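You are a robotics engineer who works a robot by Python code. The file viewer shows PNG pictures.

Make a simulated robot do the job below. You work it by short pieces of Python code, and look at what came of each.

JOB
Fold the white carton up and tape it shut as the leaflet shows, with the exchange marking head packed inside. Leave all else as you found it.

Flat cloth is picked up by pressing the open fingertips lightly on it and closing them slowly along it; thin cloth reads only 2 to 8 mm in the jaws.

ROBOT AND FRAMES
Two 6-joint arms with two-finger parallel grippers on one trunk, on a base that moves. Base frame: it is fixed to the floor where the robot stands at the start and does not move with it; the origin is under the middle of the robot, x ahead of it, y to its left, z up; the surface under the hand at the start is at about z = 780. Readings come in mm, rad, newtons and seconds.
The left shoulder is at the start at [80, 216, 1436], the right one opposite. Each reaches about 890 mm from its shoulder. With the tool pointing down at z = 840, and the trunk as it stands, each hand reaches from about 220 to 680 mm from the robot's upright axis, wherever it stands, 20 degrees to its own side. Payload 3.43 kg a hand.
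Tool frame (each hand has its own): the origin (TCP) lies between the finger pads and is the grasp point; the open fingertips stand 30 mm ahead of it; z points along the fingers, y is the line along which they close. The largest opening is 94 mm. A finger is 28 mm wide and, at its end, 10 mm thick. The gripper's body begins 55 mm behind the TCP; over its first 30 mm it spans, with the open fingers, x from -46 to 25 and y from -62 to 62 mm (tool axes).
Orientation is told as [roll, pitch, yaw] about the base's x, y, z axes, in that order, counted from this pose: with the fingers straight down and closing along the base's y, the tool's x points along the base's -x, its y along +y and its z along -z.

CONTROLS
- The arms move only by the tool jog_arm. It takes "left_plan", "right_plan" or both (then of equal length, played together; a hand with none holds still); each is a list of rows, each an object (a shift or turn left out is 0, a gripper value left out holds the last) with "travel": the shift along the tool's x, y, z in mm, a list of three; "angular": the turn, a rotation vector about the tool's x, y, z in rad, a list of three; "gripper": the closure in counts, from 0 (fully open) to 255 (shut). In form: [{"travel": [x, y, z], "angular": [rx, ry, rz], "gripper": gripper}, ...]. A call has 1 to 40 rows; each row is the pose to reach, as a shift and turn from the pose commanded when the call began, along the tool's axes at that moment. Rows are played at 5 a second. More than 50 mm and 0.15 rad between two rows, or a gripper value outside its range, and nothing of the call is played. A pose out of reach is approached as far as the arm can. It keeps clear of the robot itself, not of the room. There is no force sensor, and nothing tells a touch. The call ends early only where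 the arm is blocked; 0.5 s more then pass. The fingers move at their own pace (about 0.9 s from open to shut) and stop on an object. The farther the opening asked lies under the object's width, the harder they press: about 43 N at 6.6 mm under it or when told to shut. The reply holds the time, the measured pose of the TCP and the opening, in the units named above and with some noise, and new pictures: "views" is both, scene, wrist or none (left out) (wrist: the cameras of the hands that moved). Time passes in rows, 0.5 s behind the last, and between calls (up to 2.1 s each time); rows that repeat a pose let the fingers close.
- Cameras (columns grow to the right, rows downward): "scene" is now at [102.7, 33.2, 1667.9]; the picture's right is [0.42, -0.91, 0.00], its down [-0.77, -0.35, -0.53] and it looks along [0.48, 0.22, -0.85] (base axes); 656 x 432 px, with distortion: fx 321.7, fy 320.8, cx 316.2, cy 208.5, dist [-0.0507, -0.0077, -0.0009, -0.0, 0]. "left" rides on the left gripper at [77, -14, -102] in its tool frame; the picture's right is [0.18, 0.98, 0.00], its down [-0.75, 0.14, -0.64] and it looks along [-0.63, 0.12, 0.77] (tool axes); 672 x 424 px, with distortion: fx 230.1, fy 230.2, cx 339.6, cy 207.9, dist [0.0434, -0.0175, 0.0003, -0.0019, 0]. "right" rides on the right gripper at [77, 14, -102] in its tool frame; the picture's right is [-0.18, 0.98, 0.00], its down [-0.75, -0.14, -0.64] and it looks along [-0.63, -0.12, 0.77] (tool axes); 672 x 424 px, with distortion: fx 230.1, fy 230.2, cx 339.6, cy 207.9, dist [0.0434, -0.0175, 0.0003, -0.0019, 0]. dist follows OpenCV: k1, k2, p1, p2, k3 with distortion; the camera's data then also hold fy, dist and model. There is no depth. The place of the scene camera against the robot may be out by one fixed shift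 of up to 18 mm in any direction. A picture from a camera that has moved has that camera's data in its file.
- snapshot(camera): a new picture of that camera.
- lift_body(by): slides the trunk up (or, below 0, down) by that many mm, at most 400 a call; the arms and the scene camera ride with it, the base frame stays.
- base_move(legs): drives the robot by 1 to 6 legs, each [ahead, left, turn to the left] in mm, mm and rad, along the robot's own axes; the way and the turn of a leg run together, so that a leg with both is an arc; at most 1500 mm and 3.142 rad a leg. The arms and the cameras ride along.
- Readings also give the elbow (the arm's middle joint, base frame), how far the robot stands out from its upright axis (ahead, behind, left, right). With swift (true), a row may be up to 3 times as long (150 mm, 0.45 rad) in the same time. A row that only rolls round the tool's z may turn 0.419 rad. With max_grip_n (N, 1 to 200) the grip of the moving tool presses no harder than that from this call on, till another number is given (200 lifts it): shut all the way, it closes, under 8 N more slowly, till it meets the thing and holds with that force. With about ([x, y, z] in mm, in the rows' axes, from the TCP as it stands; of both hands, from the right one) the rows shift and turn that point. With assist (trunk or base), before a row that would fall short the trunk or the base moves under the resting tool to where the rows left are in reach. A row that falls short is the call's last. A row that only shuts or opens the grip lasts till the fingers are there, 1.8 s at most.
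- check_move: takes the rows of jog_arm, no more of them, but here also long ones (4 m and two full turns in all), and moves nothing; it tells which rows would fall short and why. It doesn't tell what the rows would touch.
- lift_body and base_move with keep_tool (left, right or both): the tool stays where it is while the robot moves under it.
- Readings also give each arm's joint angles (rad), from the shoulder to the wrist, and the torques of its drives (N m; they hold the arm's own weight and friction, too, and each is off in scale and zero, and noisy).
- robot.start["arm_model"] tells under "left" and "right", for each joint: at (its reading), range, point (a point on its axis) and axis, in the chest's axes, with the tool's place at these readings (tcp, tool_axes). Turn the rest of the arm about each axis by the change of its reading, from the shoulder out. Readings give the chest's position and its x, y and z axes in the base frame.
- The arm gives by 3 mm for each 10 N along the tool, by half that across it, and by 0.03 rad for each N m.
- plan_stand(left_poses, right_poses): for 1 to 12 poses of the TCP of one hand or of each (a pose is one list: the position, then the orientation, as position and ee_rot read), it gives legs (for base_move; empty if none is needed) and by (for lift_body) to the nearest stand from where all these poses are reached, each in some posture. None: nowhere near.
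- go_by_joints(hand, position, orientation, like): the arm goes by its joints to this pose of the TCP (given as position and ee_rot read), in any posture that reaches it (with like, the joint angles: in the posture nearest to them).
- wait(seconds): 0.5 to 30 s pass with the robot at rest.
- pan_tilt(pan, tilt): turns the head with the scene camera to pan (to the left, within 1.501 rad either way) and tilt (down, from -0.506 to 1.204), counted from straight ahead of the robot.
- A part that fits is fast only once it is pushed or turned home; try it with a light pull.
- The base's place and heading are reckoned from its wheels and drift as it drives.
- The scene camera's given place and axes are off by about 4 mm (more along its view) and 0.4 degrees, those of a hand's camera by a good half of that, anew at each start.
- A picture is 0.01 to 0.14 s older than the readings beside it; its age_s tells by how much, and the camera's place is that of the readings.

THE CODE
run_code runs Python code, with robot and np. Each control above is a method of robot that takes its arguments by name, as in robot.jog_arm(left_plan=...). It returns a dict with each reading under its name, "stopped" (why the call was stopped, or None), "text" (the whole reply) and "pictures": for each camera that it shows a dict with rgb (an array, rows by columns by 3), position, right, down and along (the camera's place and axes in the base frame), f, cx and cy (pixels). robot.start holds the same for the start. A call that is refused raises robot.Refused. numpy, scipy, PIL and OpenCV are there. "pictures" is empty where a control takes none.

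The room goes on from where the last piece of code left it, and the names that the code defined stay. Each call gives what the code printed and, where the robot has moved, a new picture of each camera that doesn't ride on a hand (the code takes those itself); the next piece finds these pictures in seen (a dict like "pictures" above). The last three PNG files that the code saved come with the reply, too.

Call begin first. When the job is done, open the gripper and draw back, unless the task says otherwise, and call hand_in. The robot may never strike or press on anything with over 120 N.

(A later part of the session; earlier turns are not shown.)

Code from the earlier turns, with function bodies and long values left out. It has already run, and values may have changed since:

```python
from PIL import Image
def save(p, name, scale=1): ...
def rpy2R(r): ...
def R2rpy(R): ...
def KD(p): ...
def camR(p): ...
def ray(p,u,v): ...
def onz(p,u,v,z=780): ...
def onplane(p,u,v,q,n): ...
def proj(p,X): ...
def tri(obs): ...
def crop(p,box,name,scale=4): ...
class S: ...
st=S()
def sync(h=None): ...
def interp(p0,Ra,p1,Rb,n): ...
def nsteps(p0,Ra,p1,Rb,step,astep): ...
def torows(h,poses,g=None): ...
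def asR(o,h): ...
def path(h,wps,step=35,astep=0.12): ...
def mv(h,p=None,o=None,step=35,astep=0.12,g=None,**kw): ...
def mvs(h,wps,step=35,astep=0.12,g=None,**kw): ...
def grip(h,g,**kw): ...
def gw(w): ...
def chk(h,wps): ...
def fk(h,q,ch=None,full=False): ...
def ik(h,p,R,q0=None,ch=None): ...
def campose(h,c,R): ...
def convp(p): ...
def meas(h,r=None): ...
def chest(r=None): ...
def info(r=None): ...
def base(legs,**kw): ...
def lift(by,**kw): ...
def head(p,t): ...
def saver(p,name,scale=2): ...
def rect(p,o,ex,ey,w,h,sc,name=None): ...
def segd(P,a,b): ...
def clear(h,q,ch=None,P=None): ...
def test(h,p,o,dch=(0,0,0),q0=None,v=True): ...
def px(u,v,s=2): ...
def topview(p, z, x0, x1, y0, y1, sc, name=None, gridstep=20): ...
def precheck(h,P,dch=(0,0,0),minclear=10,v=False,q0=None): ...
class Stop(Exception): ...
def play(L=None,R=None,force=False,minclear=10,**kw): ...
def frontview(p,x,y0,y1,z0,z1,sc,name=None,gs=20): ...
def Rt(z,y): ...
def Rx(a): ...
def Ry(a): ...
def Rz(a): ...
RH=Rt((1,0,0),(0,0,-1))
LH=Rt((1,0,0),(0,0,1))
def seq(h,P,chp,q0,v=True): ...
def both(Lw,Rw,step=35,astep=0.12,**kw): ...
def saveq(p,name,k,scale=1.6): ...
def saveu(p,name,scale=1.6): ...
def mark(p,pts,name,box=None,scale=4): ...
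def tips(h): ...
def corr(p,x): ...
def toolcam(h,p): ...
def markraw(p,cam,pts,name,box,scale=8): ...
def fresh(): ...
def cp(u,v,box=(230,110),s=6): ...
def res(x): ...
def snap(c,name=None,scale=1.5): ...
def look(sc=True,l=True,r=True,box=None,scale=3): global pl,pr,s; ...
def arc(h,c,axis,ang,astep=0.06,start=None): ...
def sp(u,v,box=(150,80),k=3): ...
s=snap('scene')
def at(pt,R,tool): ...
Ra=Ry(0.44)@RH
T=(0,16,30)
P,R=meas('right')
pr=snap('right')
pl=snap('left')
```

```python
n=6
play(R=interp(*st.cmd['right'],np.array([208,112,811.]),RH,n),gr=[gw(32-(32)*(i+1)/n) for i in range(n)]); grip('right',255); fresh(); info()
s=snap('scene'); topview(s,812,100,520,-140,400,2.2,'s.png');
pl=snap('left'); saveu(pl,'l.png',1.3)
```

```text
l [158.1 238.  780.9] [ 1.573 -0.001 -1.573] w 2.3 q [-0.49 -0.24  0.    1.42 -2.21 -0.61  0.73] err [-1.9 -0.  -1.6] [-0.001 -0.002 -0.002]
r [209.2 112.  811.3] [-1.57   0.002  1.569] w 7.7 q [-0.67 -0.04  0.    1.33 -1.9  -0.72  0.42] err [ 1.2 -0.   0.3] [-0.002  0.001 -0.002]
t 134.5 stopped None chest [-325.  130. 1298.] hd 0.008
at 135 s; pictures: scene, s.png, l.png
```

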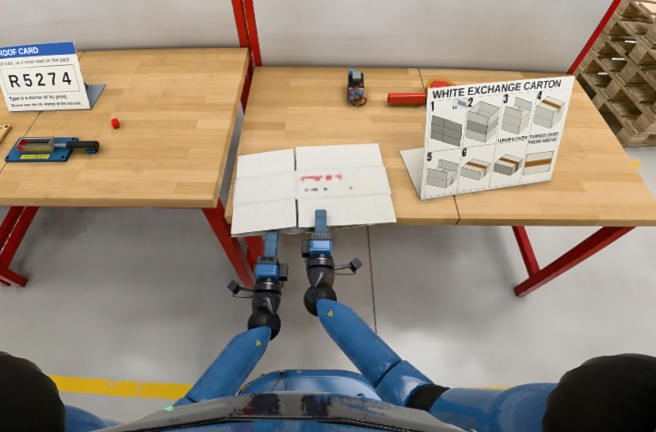

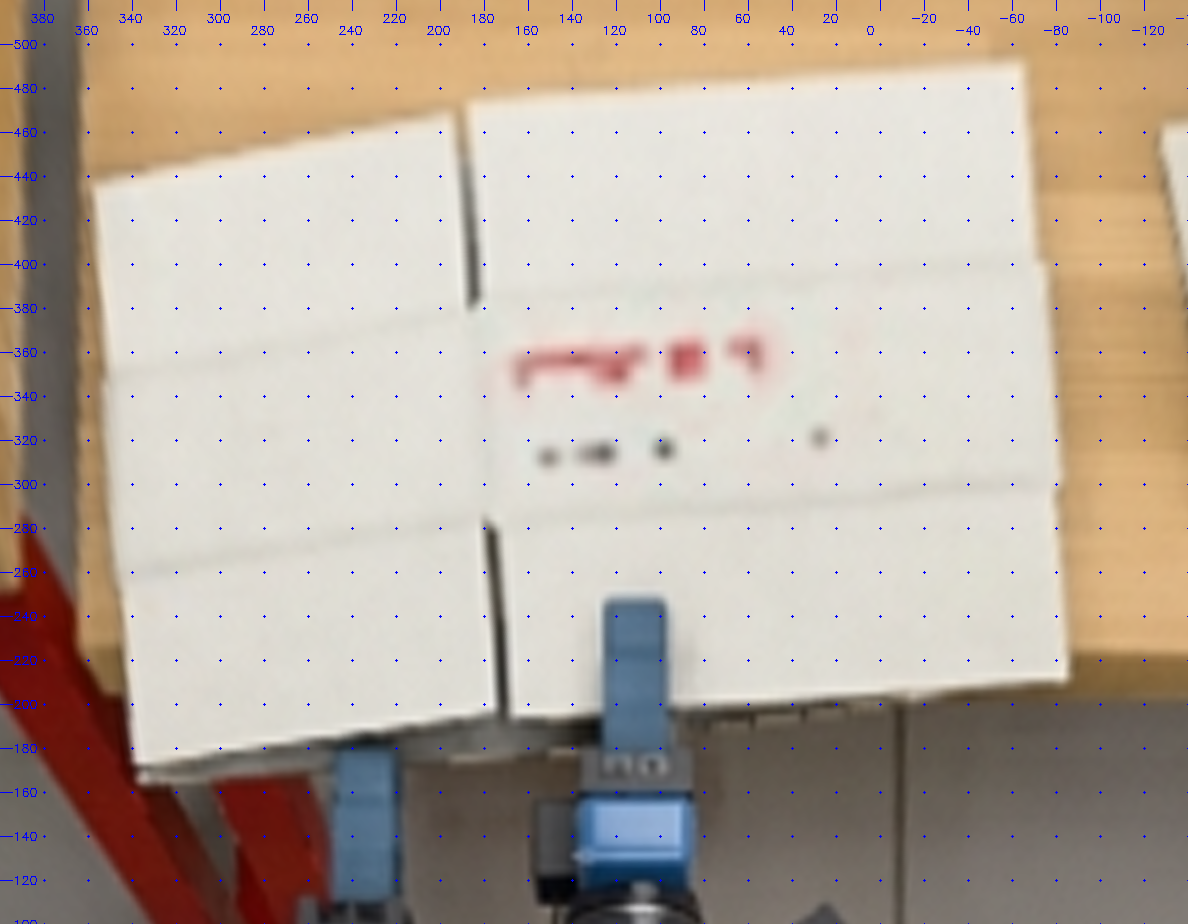

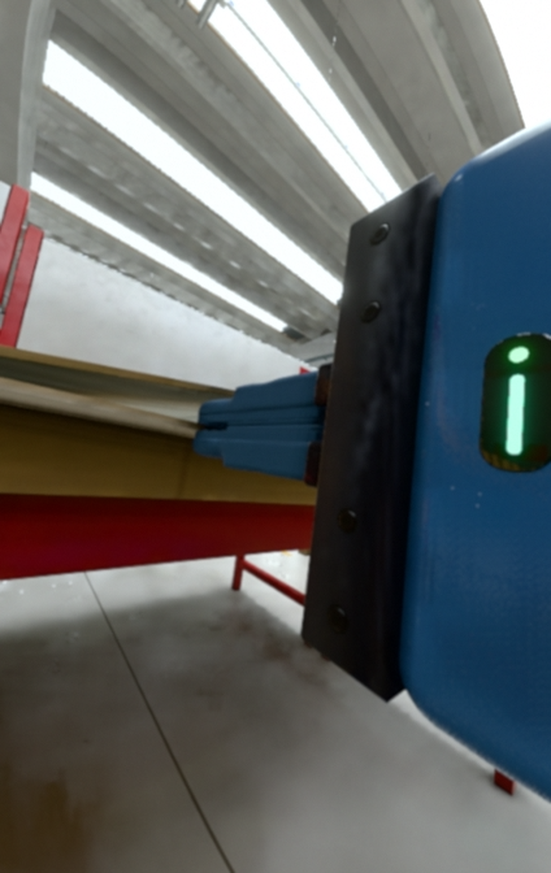

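```python
fresh(); info(); print(st.last['right_joint torques'],st.last['left_joint torques'])
pr=snap('right'); im=Image.fromarray(np.ascontiguousarray(np.rot90(pr['rgb'],3))).crop((150,260,424,460)).resize((274*5,200*5),Image.BICUBIC); im.save('r.png')
```

```text
l [158.1 238.  780.9] [ 1.573 -0.001 -1.573] w 2.3 q [-0.49 -0.24  0.    1.42 -2.21 -0.61  0.73] err [-1.9 -0.  -1.6] [-0.001 -0.002 -0.002]
r [209.2 112.  811.3] [-1.57   0.002  1.569] w 7.7 q [-0.67 -0.04  0.    1.33 -1.9  -0.72  0.42] err [ 1.2 -0.   0.3] [-0.002  0.001 -0.002]
t 135.0 stopped None chest [-325.  130. 1298.] hd 0.008
[0.07, 10.04, -0.52, 7.91, -1.13, -0.44, -0.08] [-1.73, 6.23, 1.13, 5.19, -0.27, -0.48, 0.06]
at 135 s; pictures: scene, r.png
```

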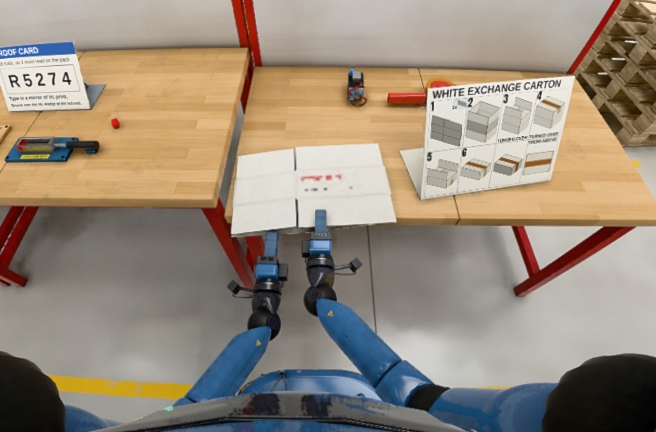

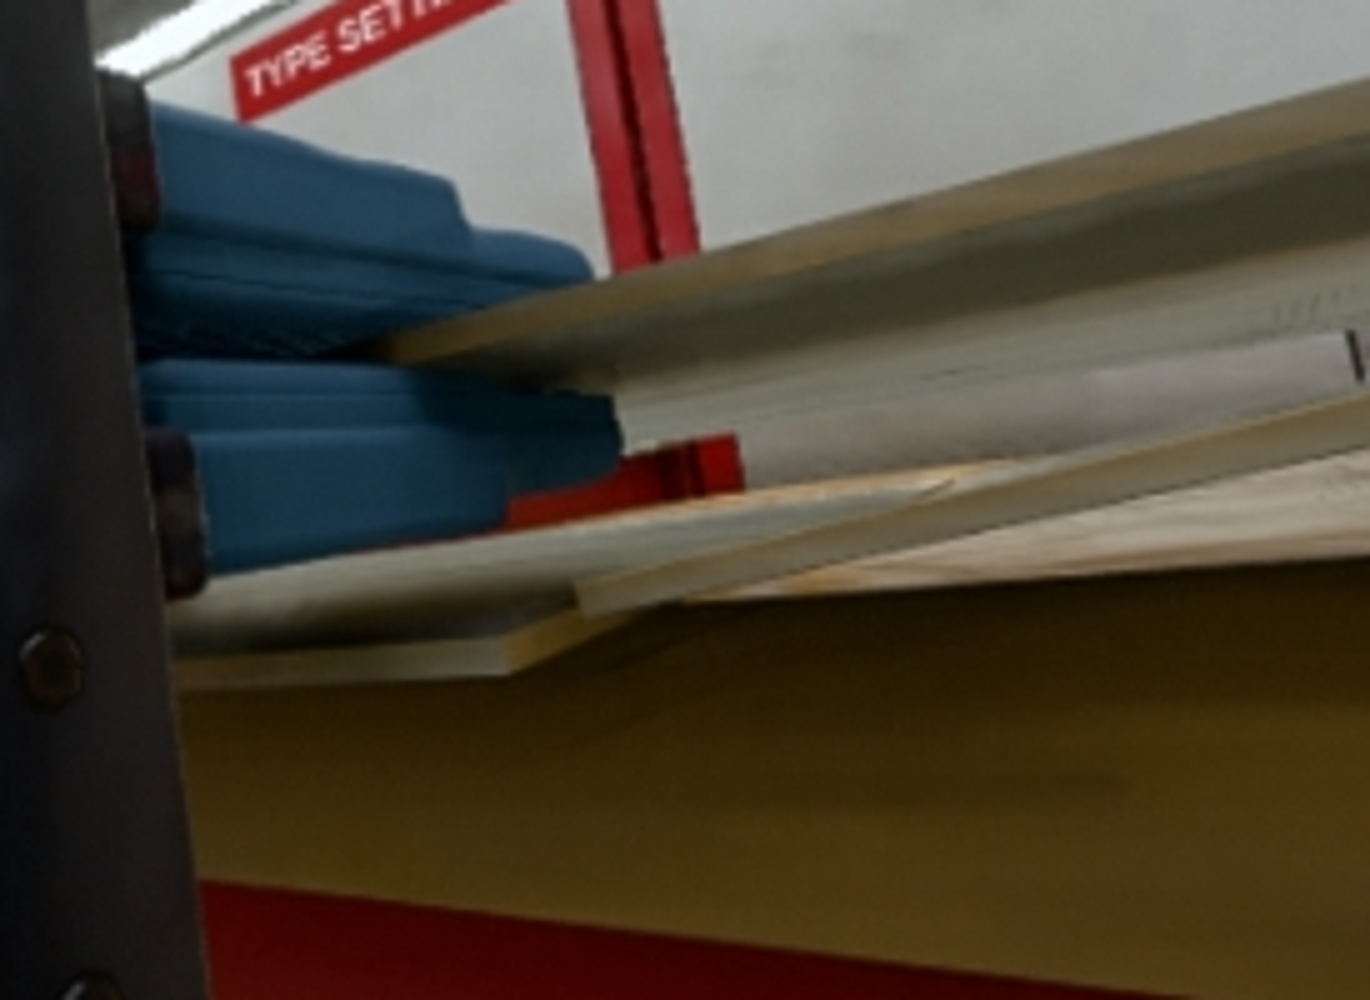

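```python
play(R=arc('right',(186,238,0),(0,0,1),-0.066,astep=0.015))
p,R=st.cmd['right']; mv('right',p+np.array([0,7,30]),R,step=4); fresh(); info(); print(st.last['right_joint torques'],st.last['left_joint torques'])
look()
```

```text
l [157.2 237.4 781.4] [ 1.572 -0.002 -1.58 ] w 2.3 q [-0.49 -0.25  0.    1.42 -2.22 -0.61  0.74] err [-2.8 -0.6 -1.1] [-0.002 -0.001 -0.009]
r [201.4 117.7 841.2] [-1.567  0.002  1.505] w 7.6 q [-0.73 -0.05  0.    1.44 -1.74 -0.81  0.24] err [ 1.8 -0.1  0.2] [-0.002  0.004  0.   ]
t 138.8 stopped None chest [-325.  130. 1298.] hd 0.008
[-1.26, 8.54, -0.57, 8.46, -1.54, -0.09, -0.02] [-1.15, 7.69, 0.7, 5.95, -0.24, -0.73, -0.04]
at 139 s; pictures: scene, l.png, r.png, s.png
```

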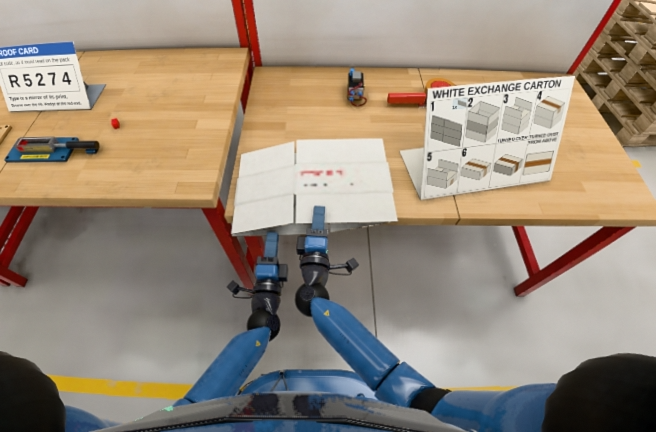

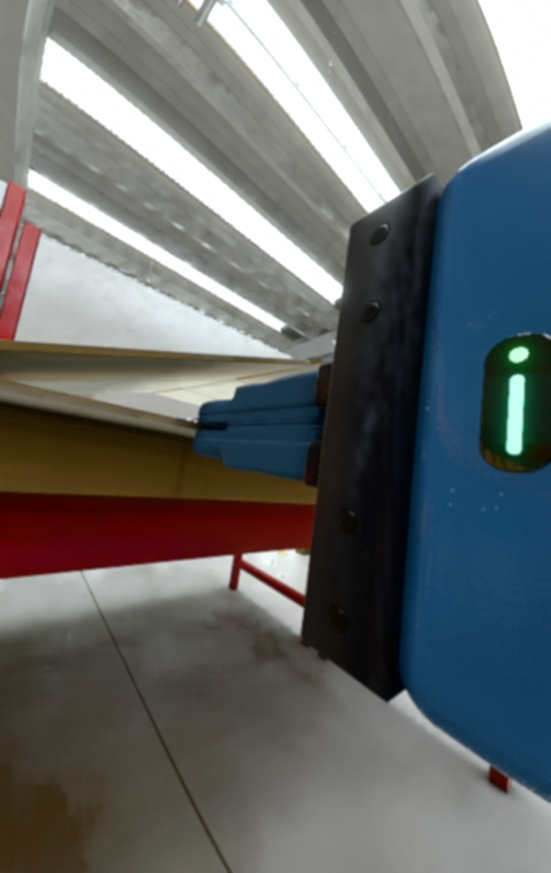

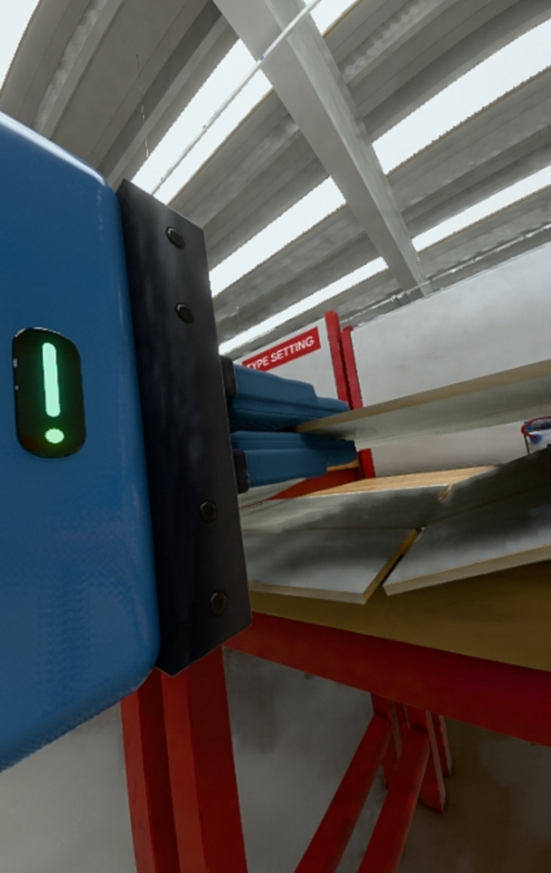

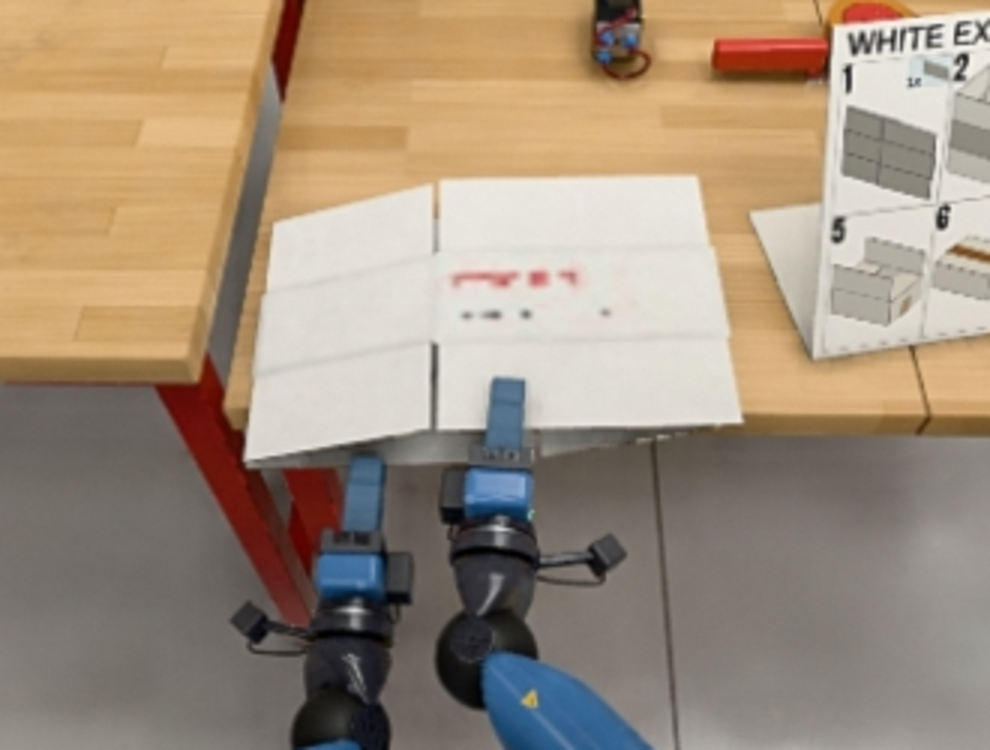

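```python
d=np.array([-25,0,0.])
both([(st.cmd['left'][0]+d,None)],[(st.cmd['right'][0]+d,None)],step=6)
grip('left',gw(16)); fresh(); info()
pl=snap('left'); frontview(pl,162,170,330,750,850,8,'l.png',gs=10);
s=snap('scene'); crop(s,(150,80,480,330),'s.png',3)
```

```text
l [135.2 238.8 782.2] [ 1.572  0.001 -1.569] w 16.4 q [-0.56 -0.3   0.    1.47 -2.14 -0.67  0.68] err [ 0.2  0.8 -0.3] [ 0.001 -0.001  0.002]
r [174.8 117.  839.7] [-1.565 -0.     1.505] w 7.7 q [-0.78 -0.1   0.    1.5  -1.72 -0.87  0.23] err [ 0.2 -0.8 -1.3] [0.    0.006 0.   ]
t 141.3 stopped None chest [-325.  130. 1298.] hd 0.008
at 141 s; pictures: scene, l.png, s.png
```

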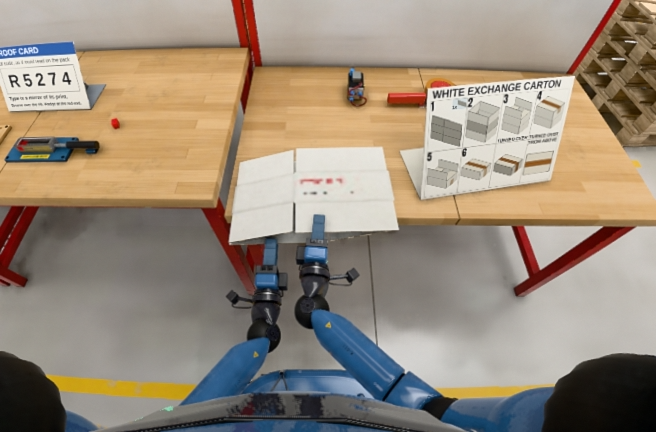

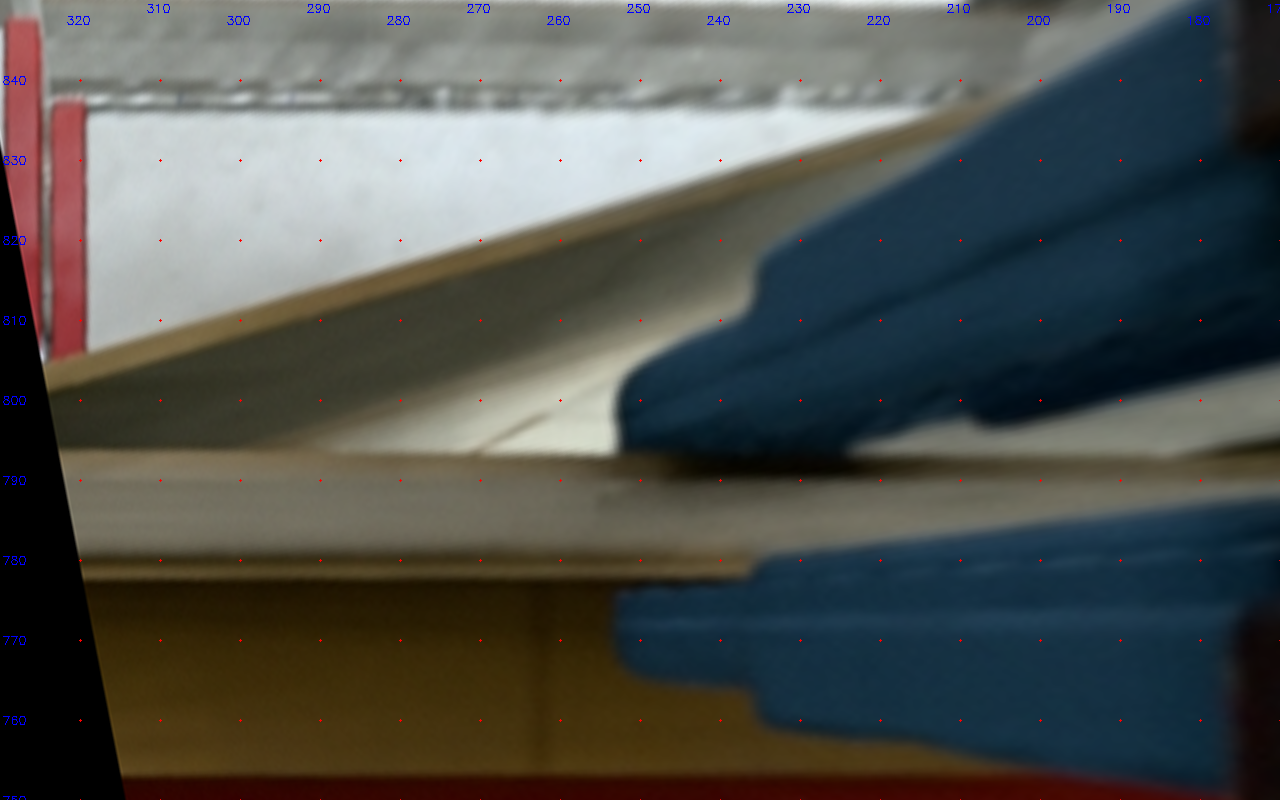

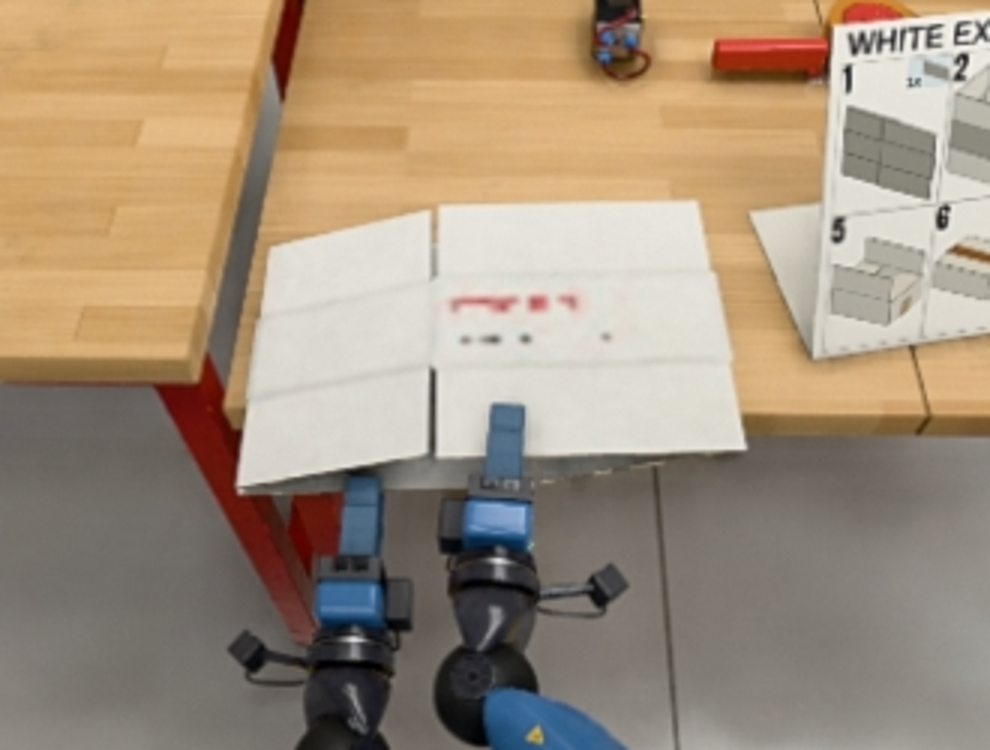

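```python
mv('left',(157,238,783),LH,step=4,g=gw(20)); 
mv('left',(194,238,785),LH,step=4); info()
s=snap('scene'); crop(s,(150,80,480,330),'s0.png',3)
n=4; play(L=interp(*st.cmd['left'],np.array([194,238,782.]),LH,n),gl=255); grip('left',255); fresh(); info()
s=snap('scene'); topview(s,842,100,520,-140,400,2.2,'s.png');
pl=snap('left'); saveu(pl,'l.png',1.3)
```

```text
l [193.  238.7 784. ] [ 1.572  0.001 -1.569] w 20.4 q [-0.44 -0.17  0.    1.37 -2.24 -0.56  0.75] err [-1.   0.7 -1. ] [ 0.001 -0.001  0.002]
r [175.  117.  839.7] [-1.565 -0.     1.505] w 7.7 q [-0.78 -0.1   0.    1.5  -1.72 -0.86  0.23] err [ 0.4 -0.9 -1.3] [0.    0.006 0.   ]
t 145.4 stopped None chest [-325.  130. 1298.] hd 0.008
l [192.8 238.2 782.3] [ 1.574  0.001 -1.568] w 6.8 q [-0.44 -0.16  0.    1.35 -2.25 -0.57  0.76] err [-1.2  0.2  0.3] [ 0.001 -0.003  0.003]
r [174.8 117.2 839.7] [-1.567  0.     1.506] w 7.7 q [-0.78 -0.1   0.    1.5  -1.72 -0.86  0.23] err [ 0.1 -0.6 -1.3] [0.    0.004 0.001]
t 147.7 stopped None chest [-326.  130. 1298.] hd 0.008
at 148 s; pictures: scene, s0.png, s.png, l.png
```

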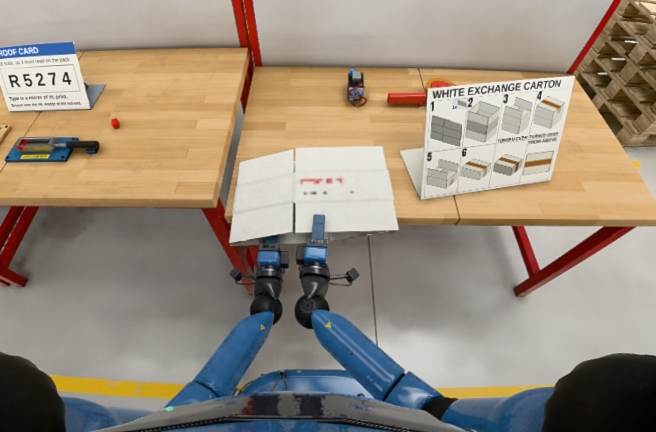

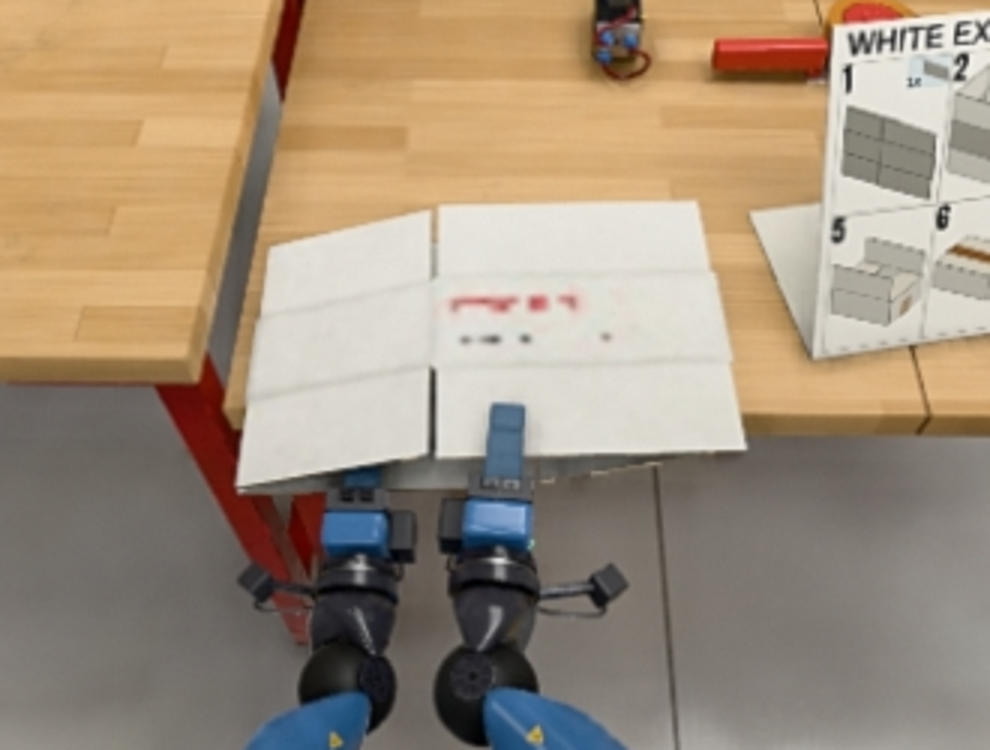

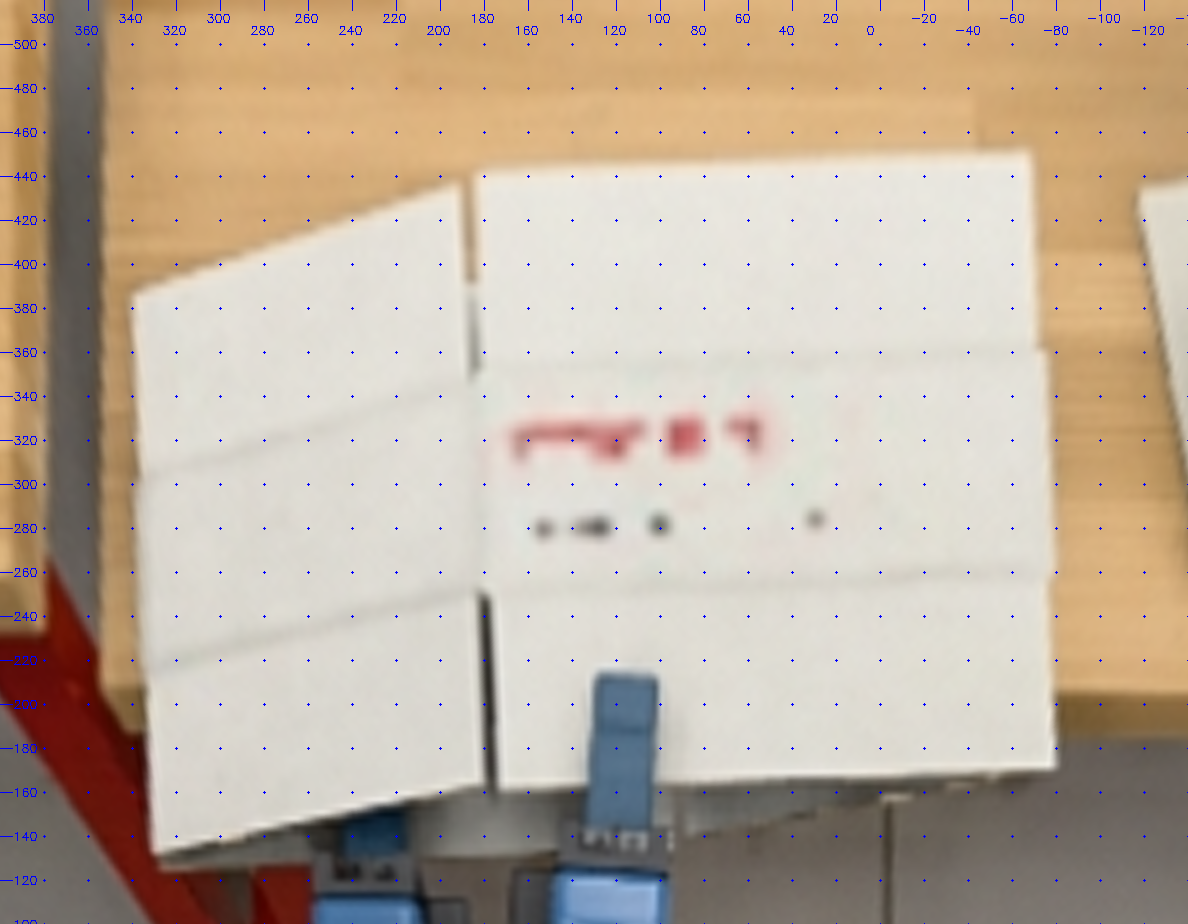

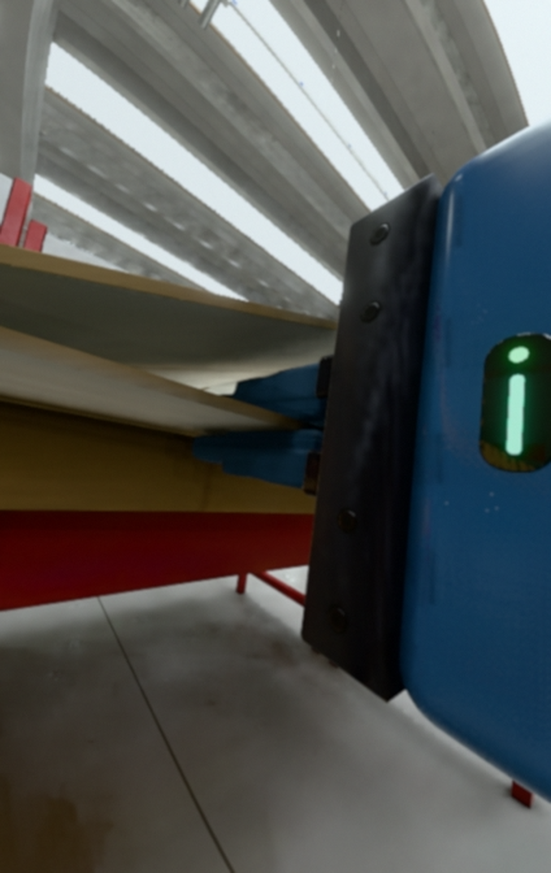

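```python
c=(220,238,0)
play(L=arc('left',c,(0,0,1),-0.035,0.012),R=arc('right',c,(0,0,1),-0.035,0.012))
p,R=st.cmd['right']
play(R=interp(p,R,p+np.array([0,0,6]),R,3),gr=gw(20)); grip('right',gw(20))
mvs('right',[((185,45,847),RH),((192,45,847),RH)],step=6,astep=0.02)
play(R=interp(*st.cmd['right'],np.array([192,45,841.]),RH,3),gr=255); grip('right',255); fresh(); info()
s=snap('scene'); topview(s,842,100,520,-140,400,2.2,'s.png');
pr=snap('right'); saveu(pr,'r.png',1.3)
```

```text
l [192.4 238.3 781.8] [ 1.575  0.001 -1.604] w 6.8 q [-0.41 -0.17  0.    1.36 -2.34 -0.53  0.84] err [-1.6 -0.7 -0.2] [ 0.001 -0.004  0.002]
r [192.9  45.  841.4] [-1.571  0.     1.569] w 6.9 q [-0.51 -0.21  0.    1.6  -1.88 -0.55  0.36] err [0.9 0.  0.4] [-0.    -0.    -0.002]
t 155.2 stopped None chest [-325.  130. 1298.] hd 0.008
at 155 s; pictures: scene, s.png, r.png
```

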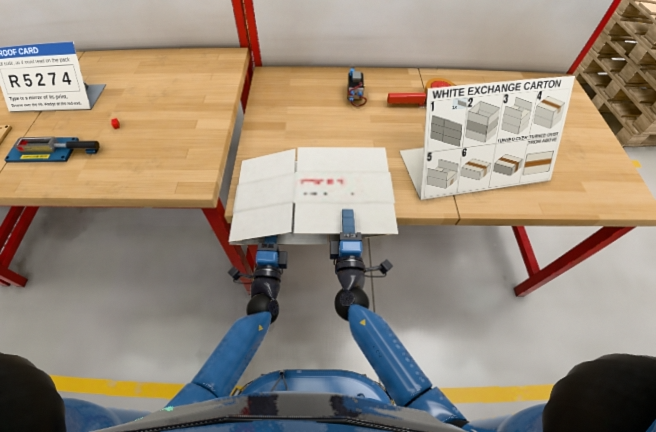

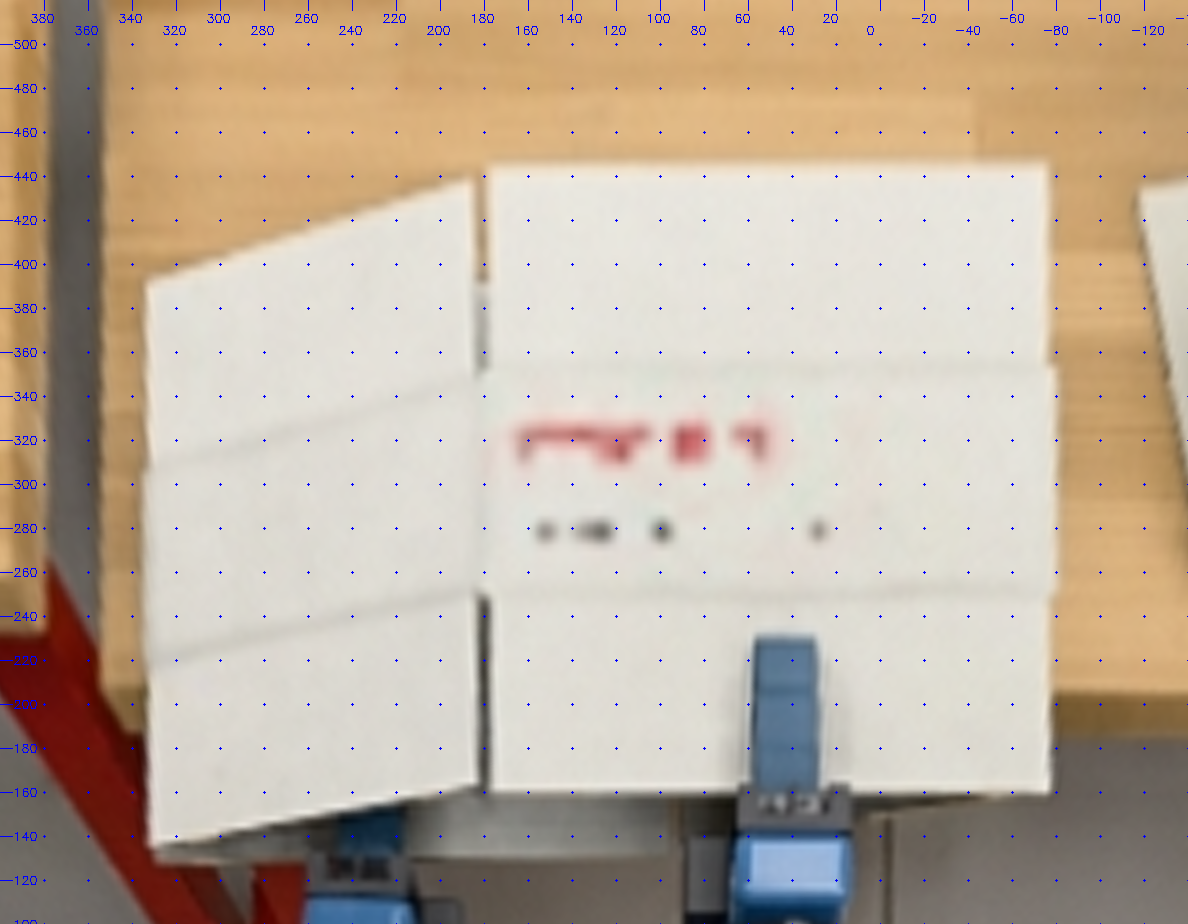

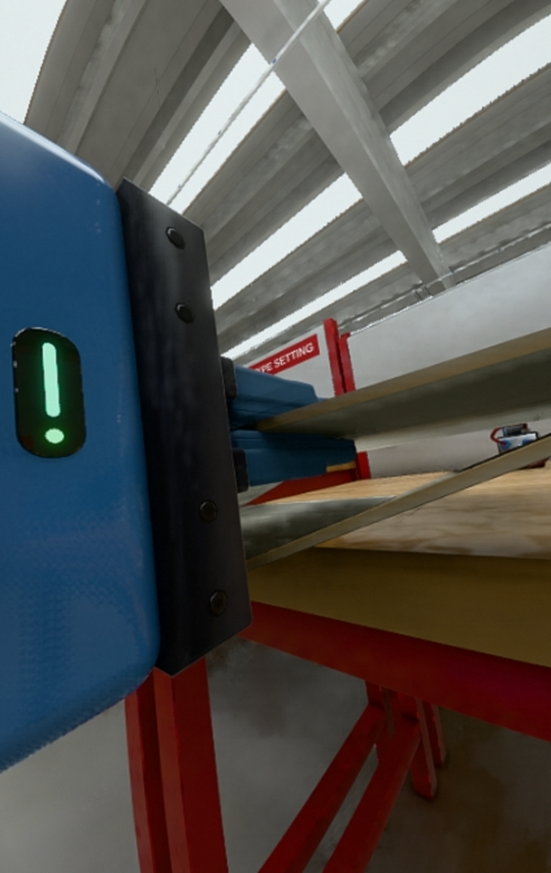

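```python
Wh=171.; st.th=np.arcsin((841-782-5)/Wh); print(np.degrees(st.th))
def shear(th1,share=0.5,Q=np.eye(3),dth=3):
    th1=np.radians(th1); n=int(np.ceil(abs(th1-st.th)/np.radians(dth)))
    (pl_,Rl),(pr_,Rr)=st.cmd['left'],st.cmd['right']; L=[];R=[]
    for i in range(1,n+1):
        t=st.th+(th1-st.th)*i/n; dy=Wh*(np.cos(st.th)-np.cos(t)); dz=Wh*(np.sin(t)-np.sin(st.th))
        L.append((pl_+Q@np.array([0,-share*dy,0]),Rl)); R.append((pr_+Q@np.array([0,(1-share)*dy,dz]),Rr))
    play(L=L,R=R); st.th=th1
def tq(): print('tq L',st.last['left_joint torques'],'R',st.last['right_joint torques'])
tq()
shear(40); info(); tq()
shear(60); info(); tq()
look(l=False,r=False)
```

```text
18.408480170585843
tq L [-1.57, 7.49, 1.13, 5.44, 0.25, -0.9, -0.07] R [-0.41, 7.82, -0.1, 8.67, -0.69, -0.83, -0.21]
l [193.6 224.4 781.7] [ 1.572 -0.002 -1.597] w 6.8 q [-0.46 -0.15  0.    1.34 -2.26 -0.57  0.77] err [-0.4  1.1 -0.3] [-0.002 -0.001  0.009]
r [193.2  60.2 897.8] [-1.571  0.004  1.563] w 6.9 q [-0.56 -0.22  0.    1.78 -1.58 -0.57  0.01] err [ 1.2 -0.4  0.9] [-0.004 -0.    -0.008]
t 157.2 stopped None chest [-325.  130. 1298.] hd 0.008
tq L [-2.34, 8.14, 0.6, 6.29, -0.68, -0.13, 0.07] R [-1.79, 6.43, -0.26, 8.76, -1.02, 0.68, 0.03]
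l [193.1 202.4 780.8] [ 1.576  0.002 -1.591] w 6.8 q [-0.54 -0.12  0.    1.31 -2.17 -0.63  0.7 ] err [-1.   1.9 -1.2] [ 0.002 -0.005  0.015]
r [191.9  82.8 936.1] [-1.58  -0.002  1.571] w 6.9 q [-0.62 -0.19  0.    1.88 -1.42 -0.63 -0.19] err [-0.1 -0.6  1. ] [ 0.002 -0.009  0.   ]
t 158.8 stopped None chest [-326.  130. 1298.] hd 0.008
tq L [-4.12, 9.51, 1.19, 5.52, -0.7, 0.57, -0.01] R [-1.39, 6.6, 0.31, 6.72, -0.37, 1.11, -0.08]
at 159 s; pictures: scene, s.png
```

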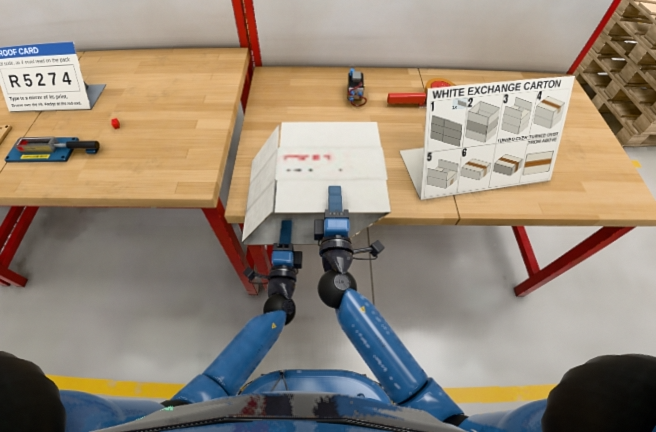

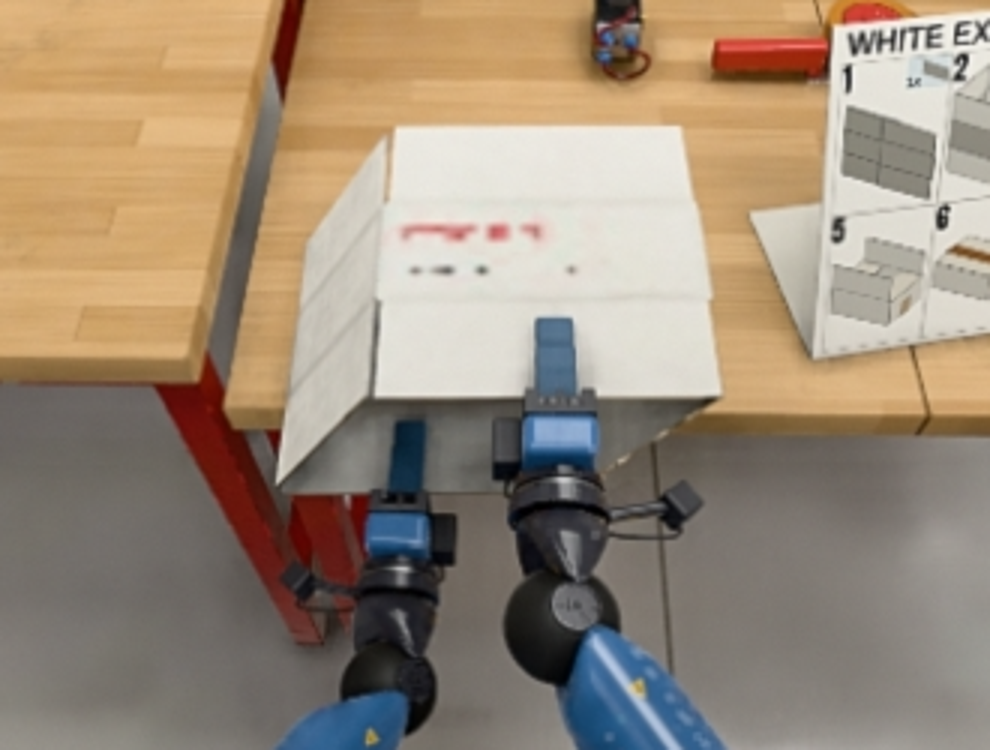

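```python
shear(75); info(); tq()
shear(90); info(); tq()
s=snap('scene'); crop(s,(150,80,480,330),'s0.png',3)
shear(75); info(); tq()
shear(60); info(); tq()
grip('right',gw(70)); fresh(); info(); tq()
look(l=False)
```

```text
l [193.  181.6 781.1] [ 1.573  0.002 -1.595] w 6.8 q [-0.6  -0.09  0.    1.28 -2.1  -0.68  0.64] err [-1.1  1.7 -0.9] [ 0.002 -0.002  0.011]
r [192.  103.4 957.1] [-1.585  0.     1.566] w 6.9 q [-0.68 -0.16  0.    1.9  -1.38 -0.7  -0.26] err [ 0.  -0.6  4.9] [-0.    -0.014 -0.005]
t 160.5 stopped None chest [-327.  130. 1298.] hd 0.008
tq L [-4.66, 10.41, 1.04, 6.06, -0.79, 0.56, 0.07] R [-1.21, 5.33, -0.84, 5.81, 0.1, 0.93, -0.03]
l [192.5 160.7 782.8] [ 1.574  0.    -1.591] w 6.8 q [-0.66 -0.05  0.    1.24 -2.04 -0.73  0.6 ] err [-1.5  3.   0.8] [-0.    -0.003  0.015]
r [190.5 125.9 962.9] [-1.593 -0.001  1.574] w 6.9 q [-0.74 -0.12  0.    1.88 -1.4  -0.75 -0.26] err [-1.5 -0.3  4.9] [ 0.001 -0.022  0.003]
t 161.9 stopped None chest [-327.  130. 1298.] hd 0.008
tq L [-4.93, 10.69, 1.24, 5.86, -0.92, 0.95, 0.0] R [-0.49, 3.47, 0.12, 3.55, 1.18, -0.06, 0.04]
l [192.8 179.9 781.1] [ 1.572  0.001 -1.602] w 6.8 q [-0.6  -0.09  0.    1.28 -2.1  -0.67  0.64] err [-1.2 -0.  -0.9] [ 0.001 -0.001  0.004]
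r [192.1 104.2 956.9] [-1.588  0.     1.564] w 6.9 q [-0.68 -0.15  0.    1.9  -1.39 -0.71 -0.25] err [0.1 0.2 4.7] [-0.    -0.017 -0.007]
t 163.2 stopped None chest [-326.  129. 1298.] hd 0.008
tq L [-1.68, 7.51, 0.9, 6.06, -0.61, -0.59, 0.1] R [-1.49, 6.03, -0.56, 4.08, 0.31, 0.63, -0.08]
l [194.1 200.5 781.2] [ 1.571 -0.001 -1.6  ] w 6.8 q [-0.54 -0.12  0.    1.31 -2.17 -0.62  0.7 ] err [ 0.1  0.  -0.8] [-0.001 -0.     0.006]
r [192.2  81.2 936.8] [-1.58  -0.001  1.565] w 6.9 q [-0.62 -0.19  0.    1.88 -1.43 -0.64 -0.18] err [ 0.2 -2.2  1.7] [ 0.001 -0.009 -0.006]
t 164.7 stopped None chest [-326.  129. 1298.] hd 0.008
tq L [-2.07, 8.31, 0.84, 5.52, -0.51, -0.5, 0.05] R [-1.17, 6.6, 0.36, 6.34, -0.14, 0.74, -0.12]
l [193.9 200.8 781. ] [ 1.575  0.001 -1.604] w 6.8 q [-0.54 -0.12  0.    1.31 -2.17 -0.62  0.7 ] err [-0.2  0.3 -1. ] [ 0.001 -0.004  0.002]
r [192.5  82.8 936.6] [-1.577  0.     1.564] w 70.6 q [-0.62 -0.19  0.    1.88 -1.42 -0.64 -0.19] err [ 0.5 -0.5  1.5] [-0.    -0.006 -0.007]
t 166.4 stopped None chest [-325.  129. 1298.] hd 0.008
tq L [-1.41, 8.66, 1.17, 5.22, -0.31, -0.36, 0.06] R [-0.47, 7.19, -0.7, 7.57, -0.96, 0.42, -0.09]
at 166 s; pictures: scene, s0.png, r.png, s.png
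```

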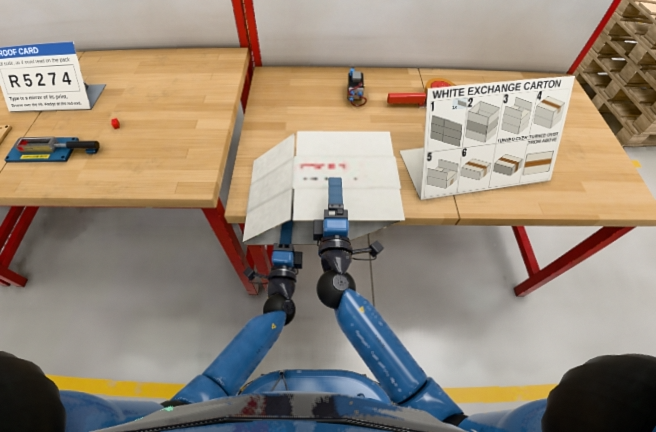

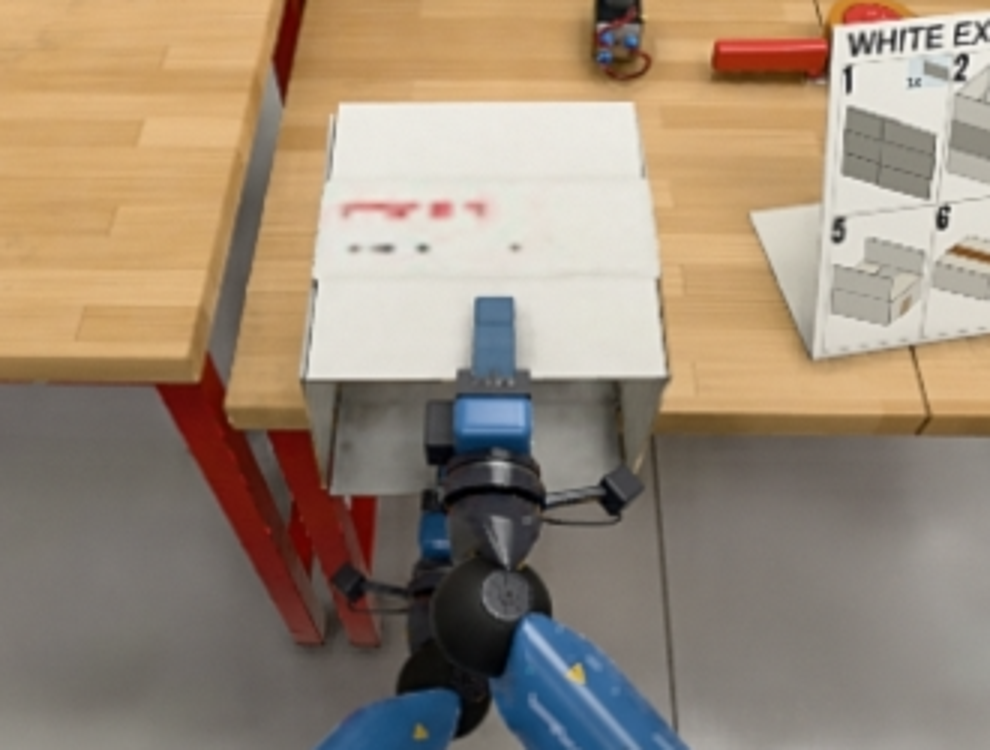

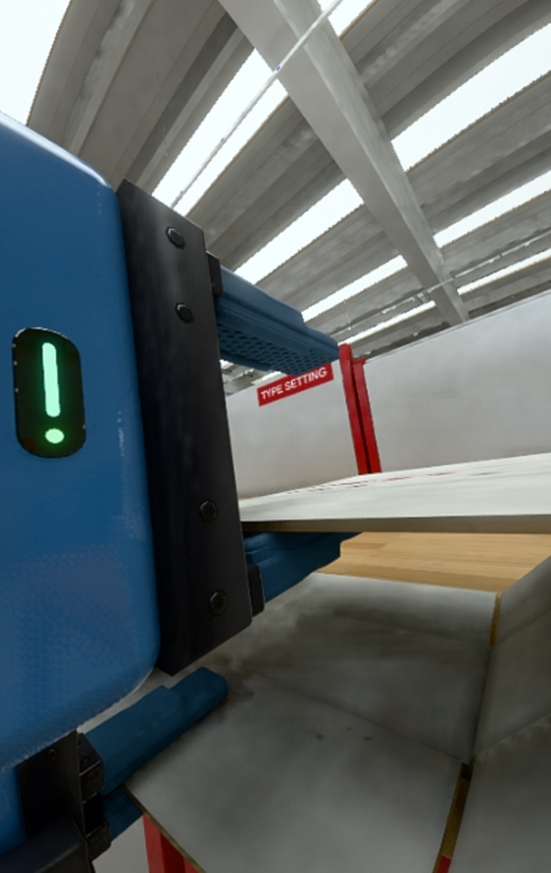

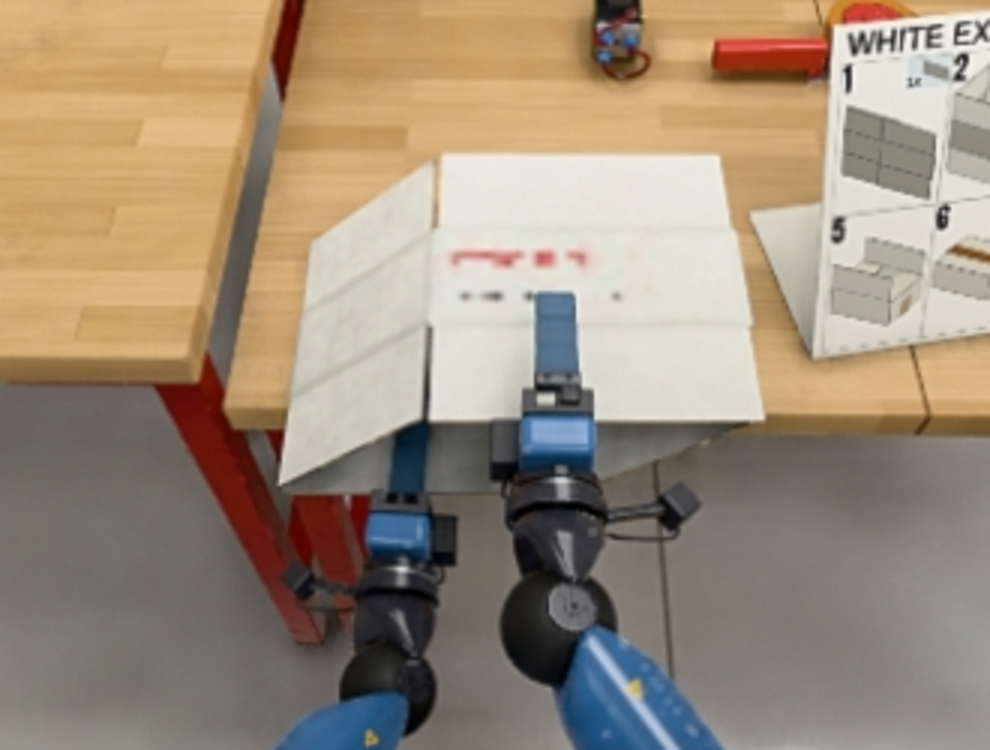

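```python
mv('right',(192,45,885),RH,step=6); fresh(); info()
pr=snap('right'); saveu(pr,'r.png',1.3)
s=snap('scene'); crop(s,(150,80,480,330),'s.png',3)
frontview(pr,160,-60,120,780,920,7,'t1.png');
```

```text
l [193.9 200.8 781. ] [ 1.575  0.001 -1.604] w 6.8 q [-0.54 -0.12  0.    1.31 -2.17 -0.62  0.7 ] err [-0.2  0.3 -1. ] [ 0.001 -0.004  0.002]
r [193.9  44.7 885.9] [-1.577  0.     1.564] w 70.6 q [-0.51 -0.24  0.    1.76 -1.66 -0.52  0.11] err [ 1.9 -0.3  0.9] [-0.    -0.006 -0.007]
t 169.5 stopped None chest [-325.  129. 1298.] hd 0.008
at 170 s; pictures: scene, r.png, s.png, t1.png
```

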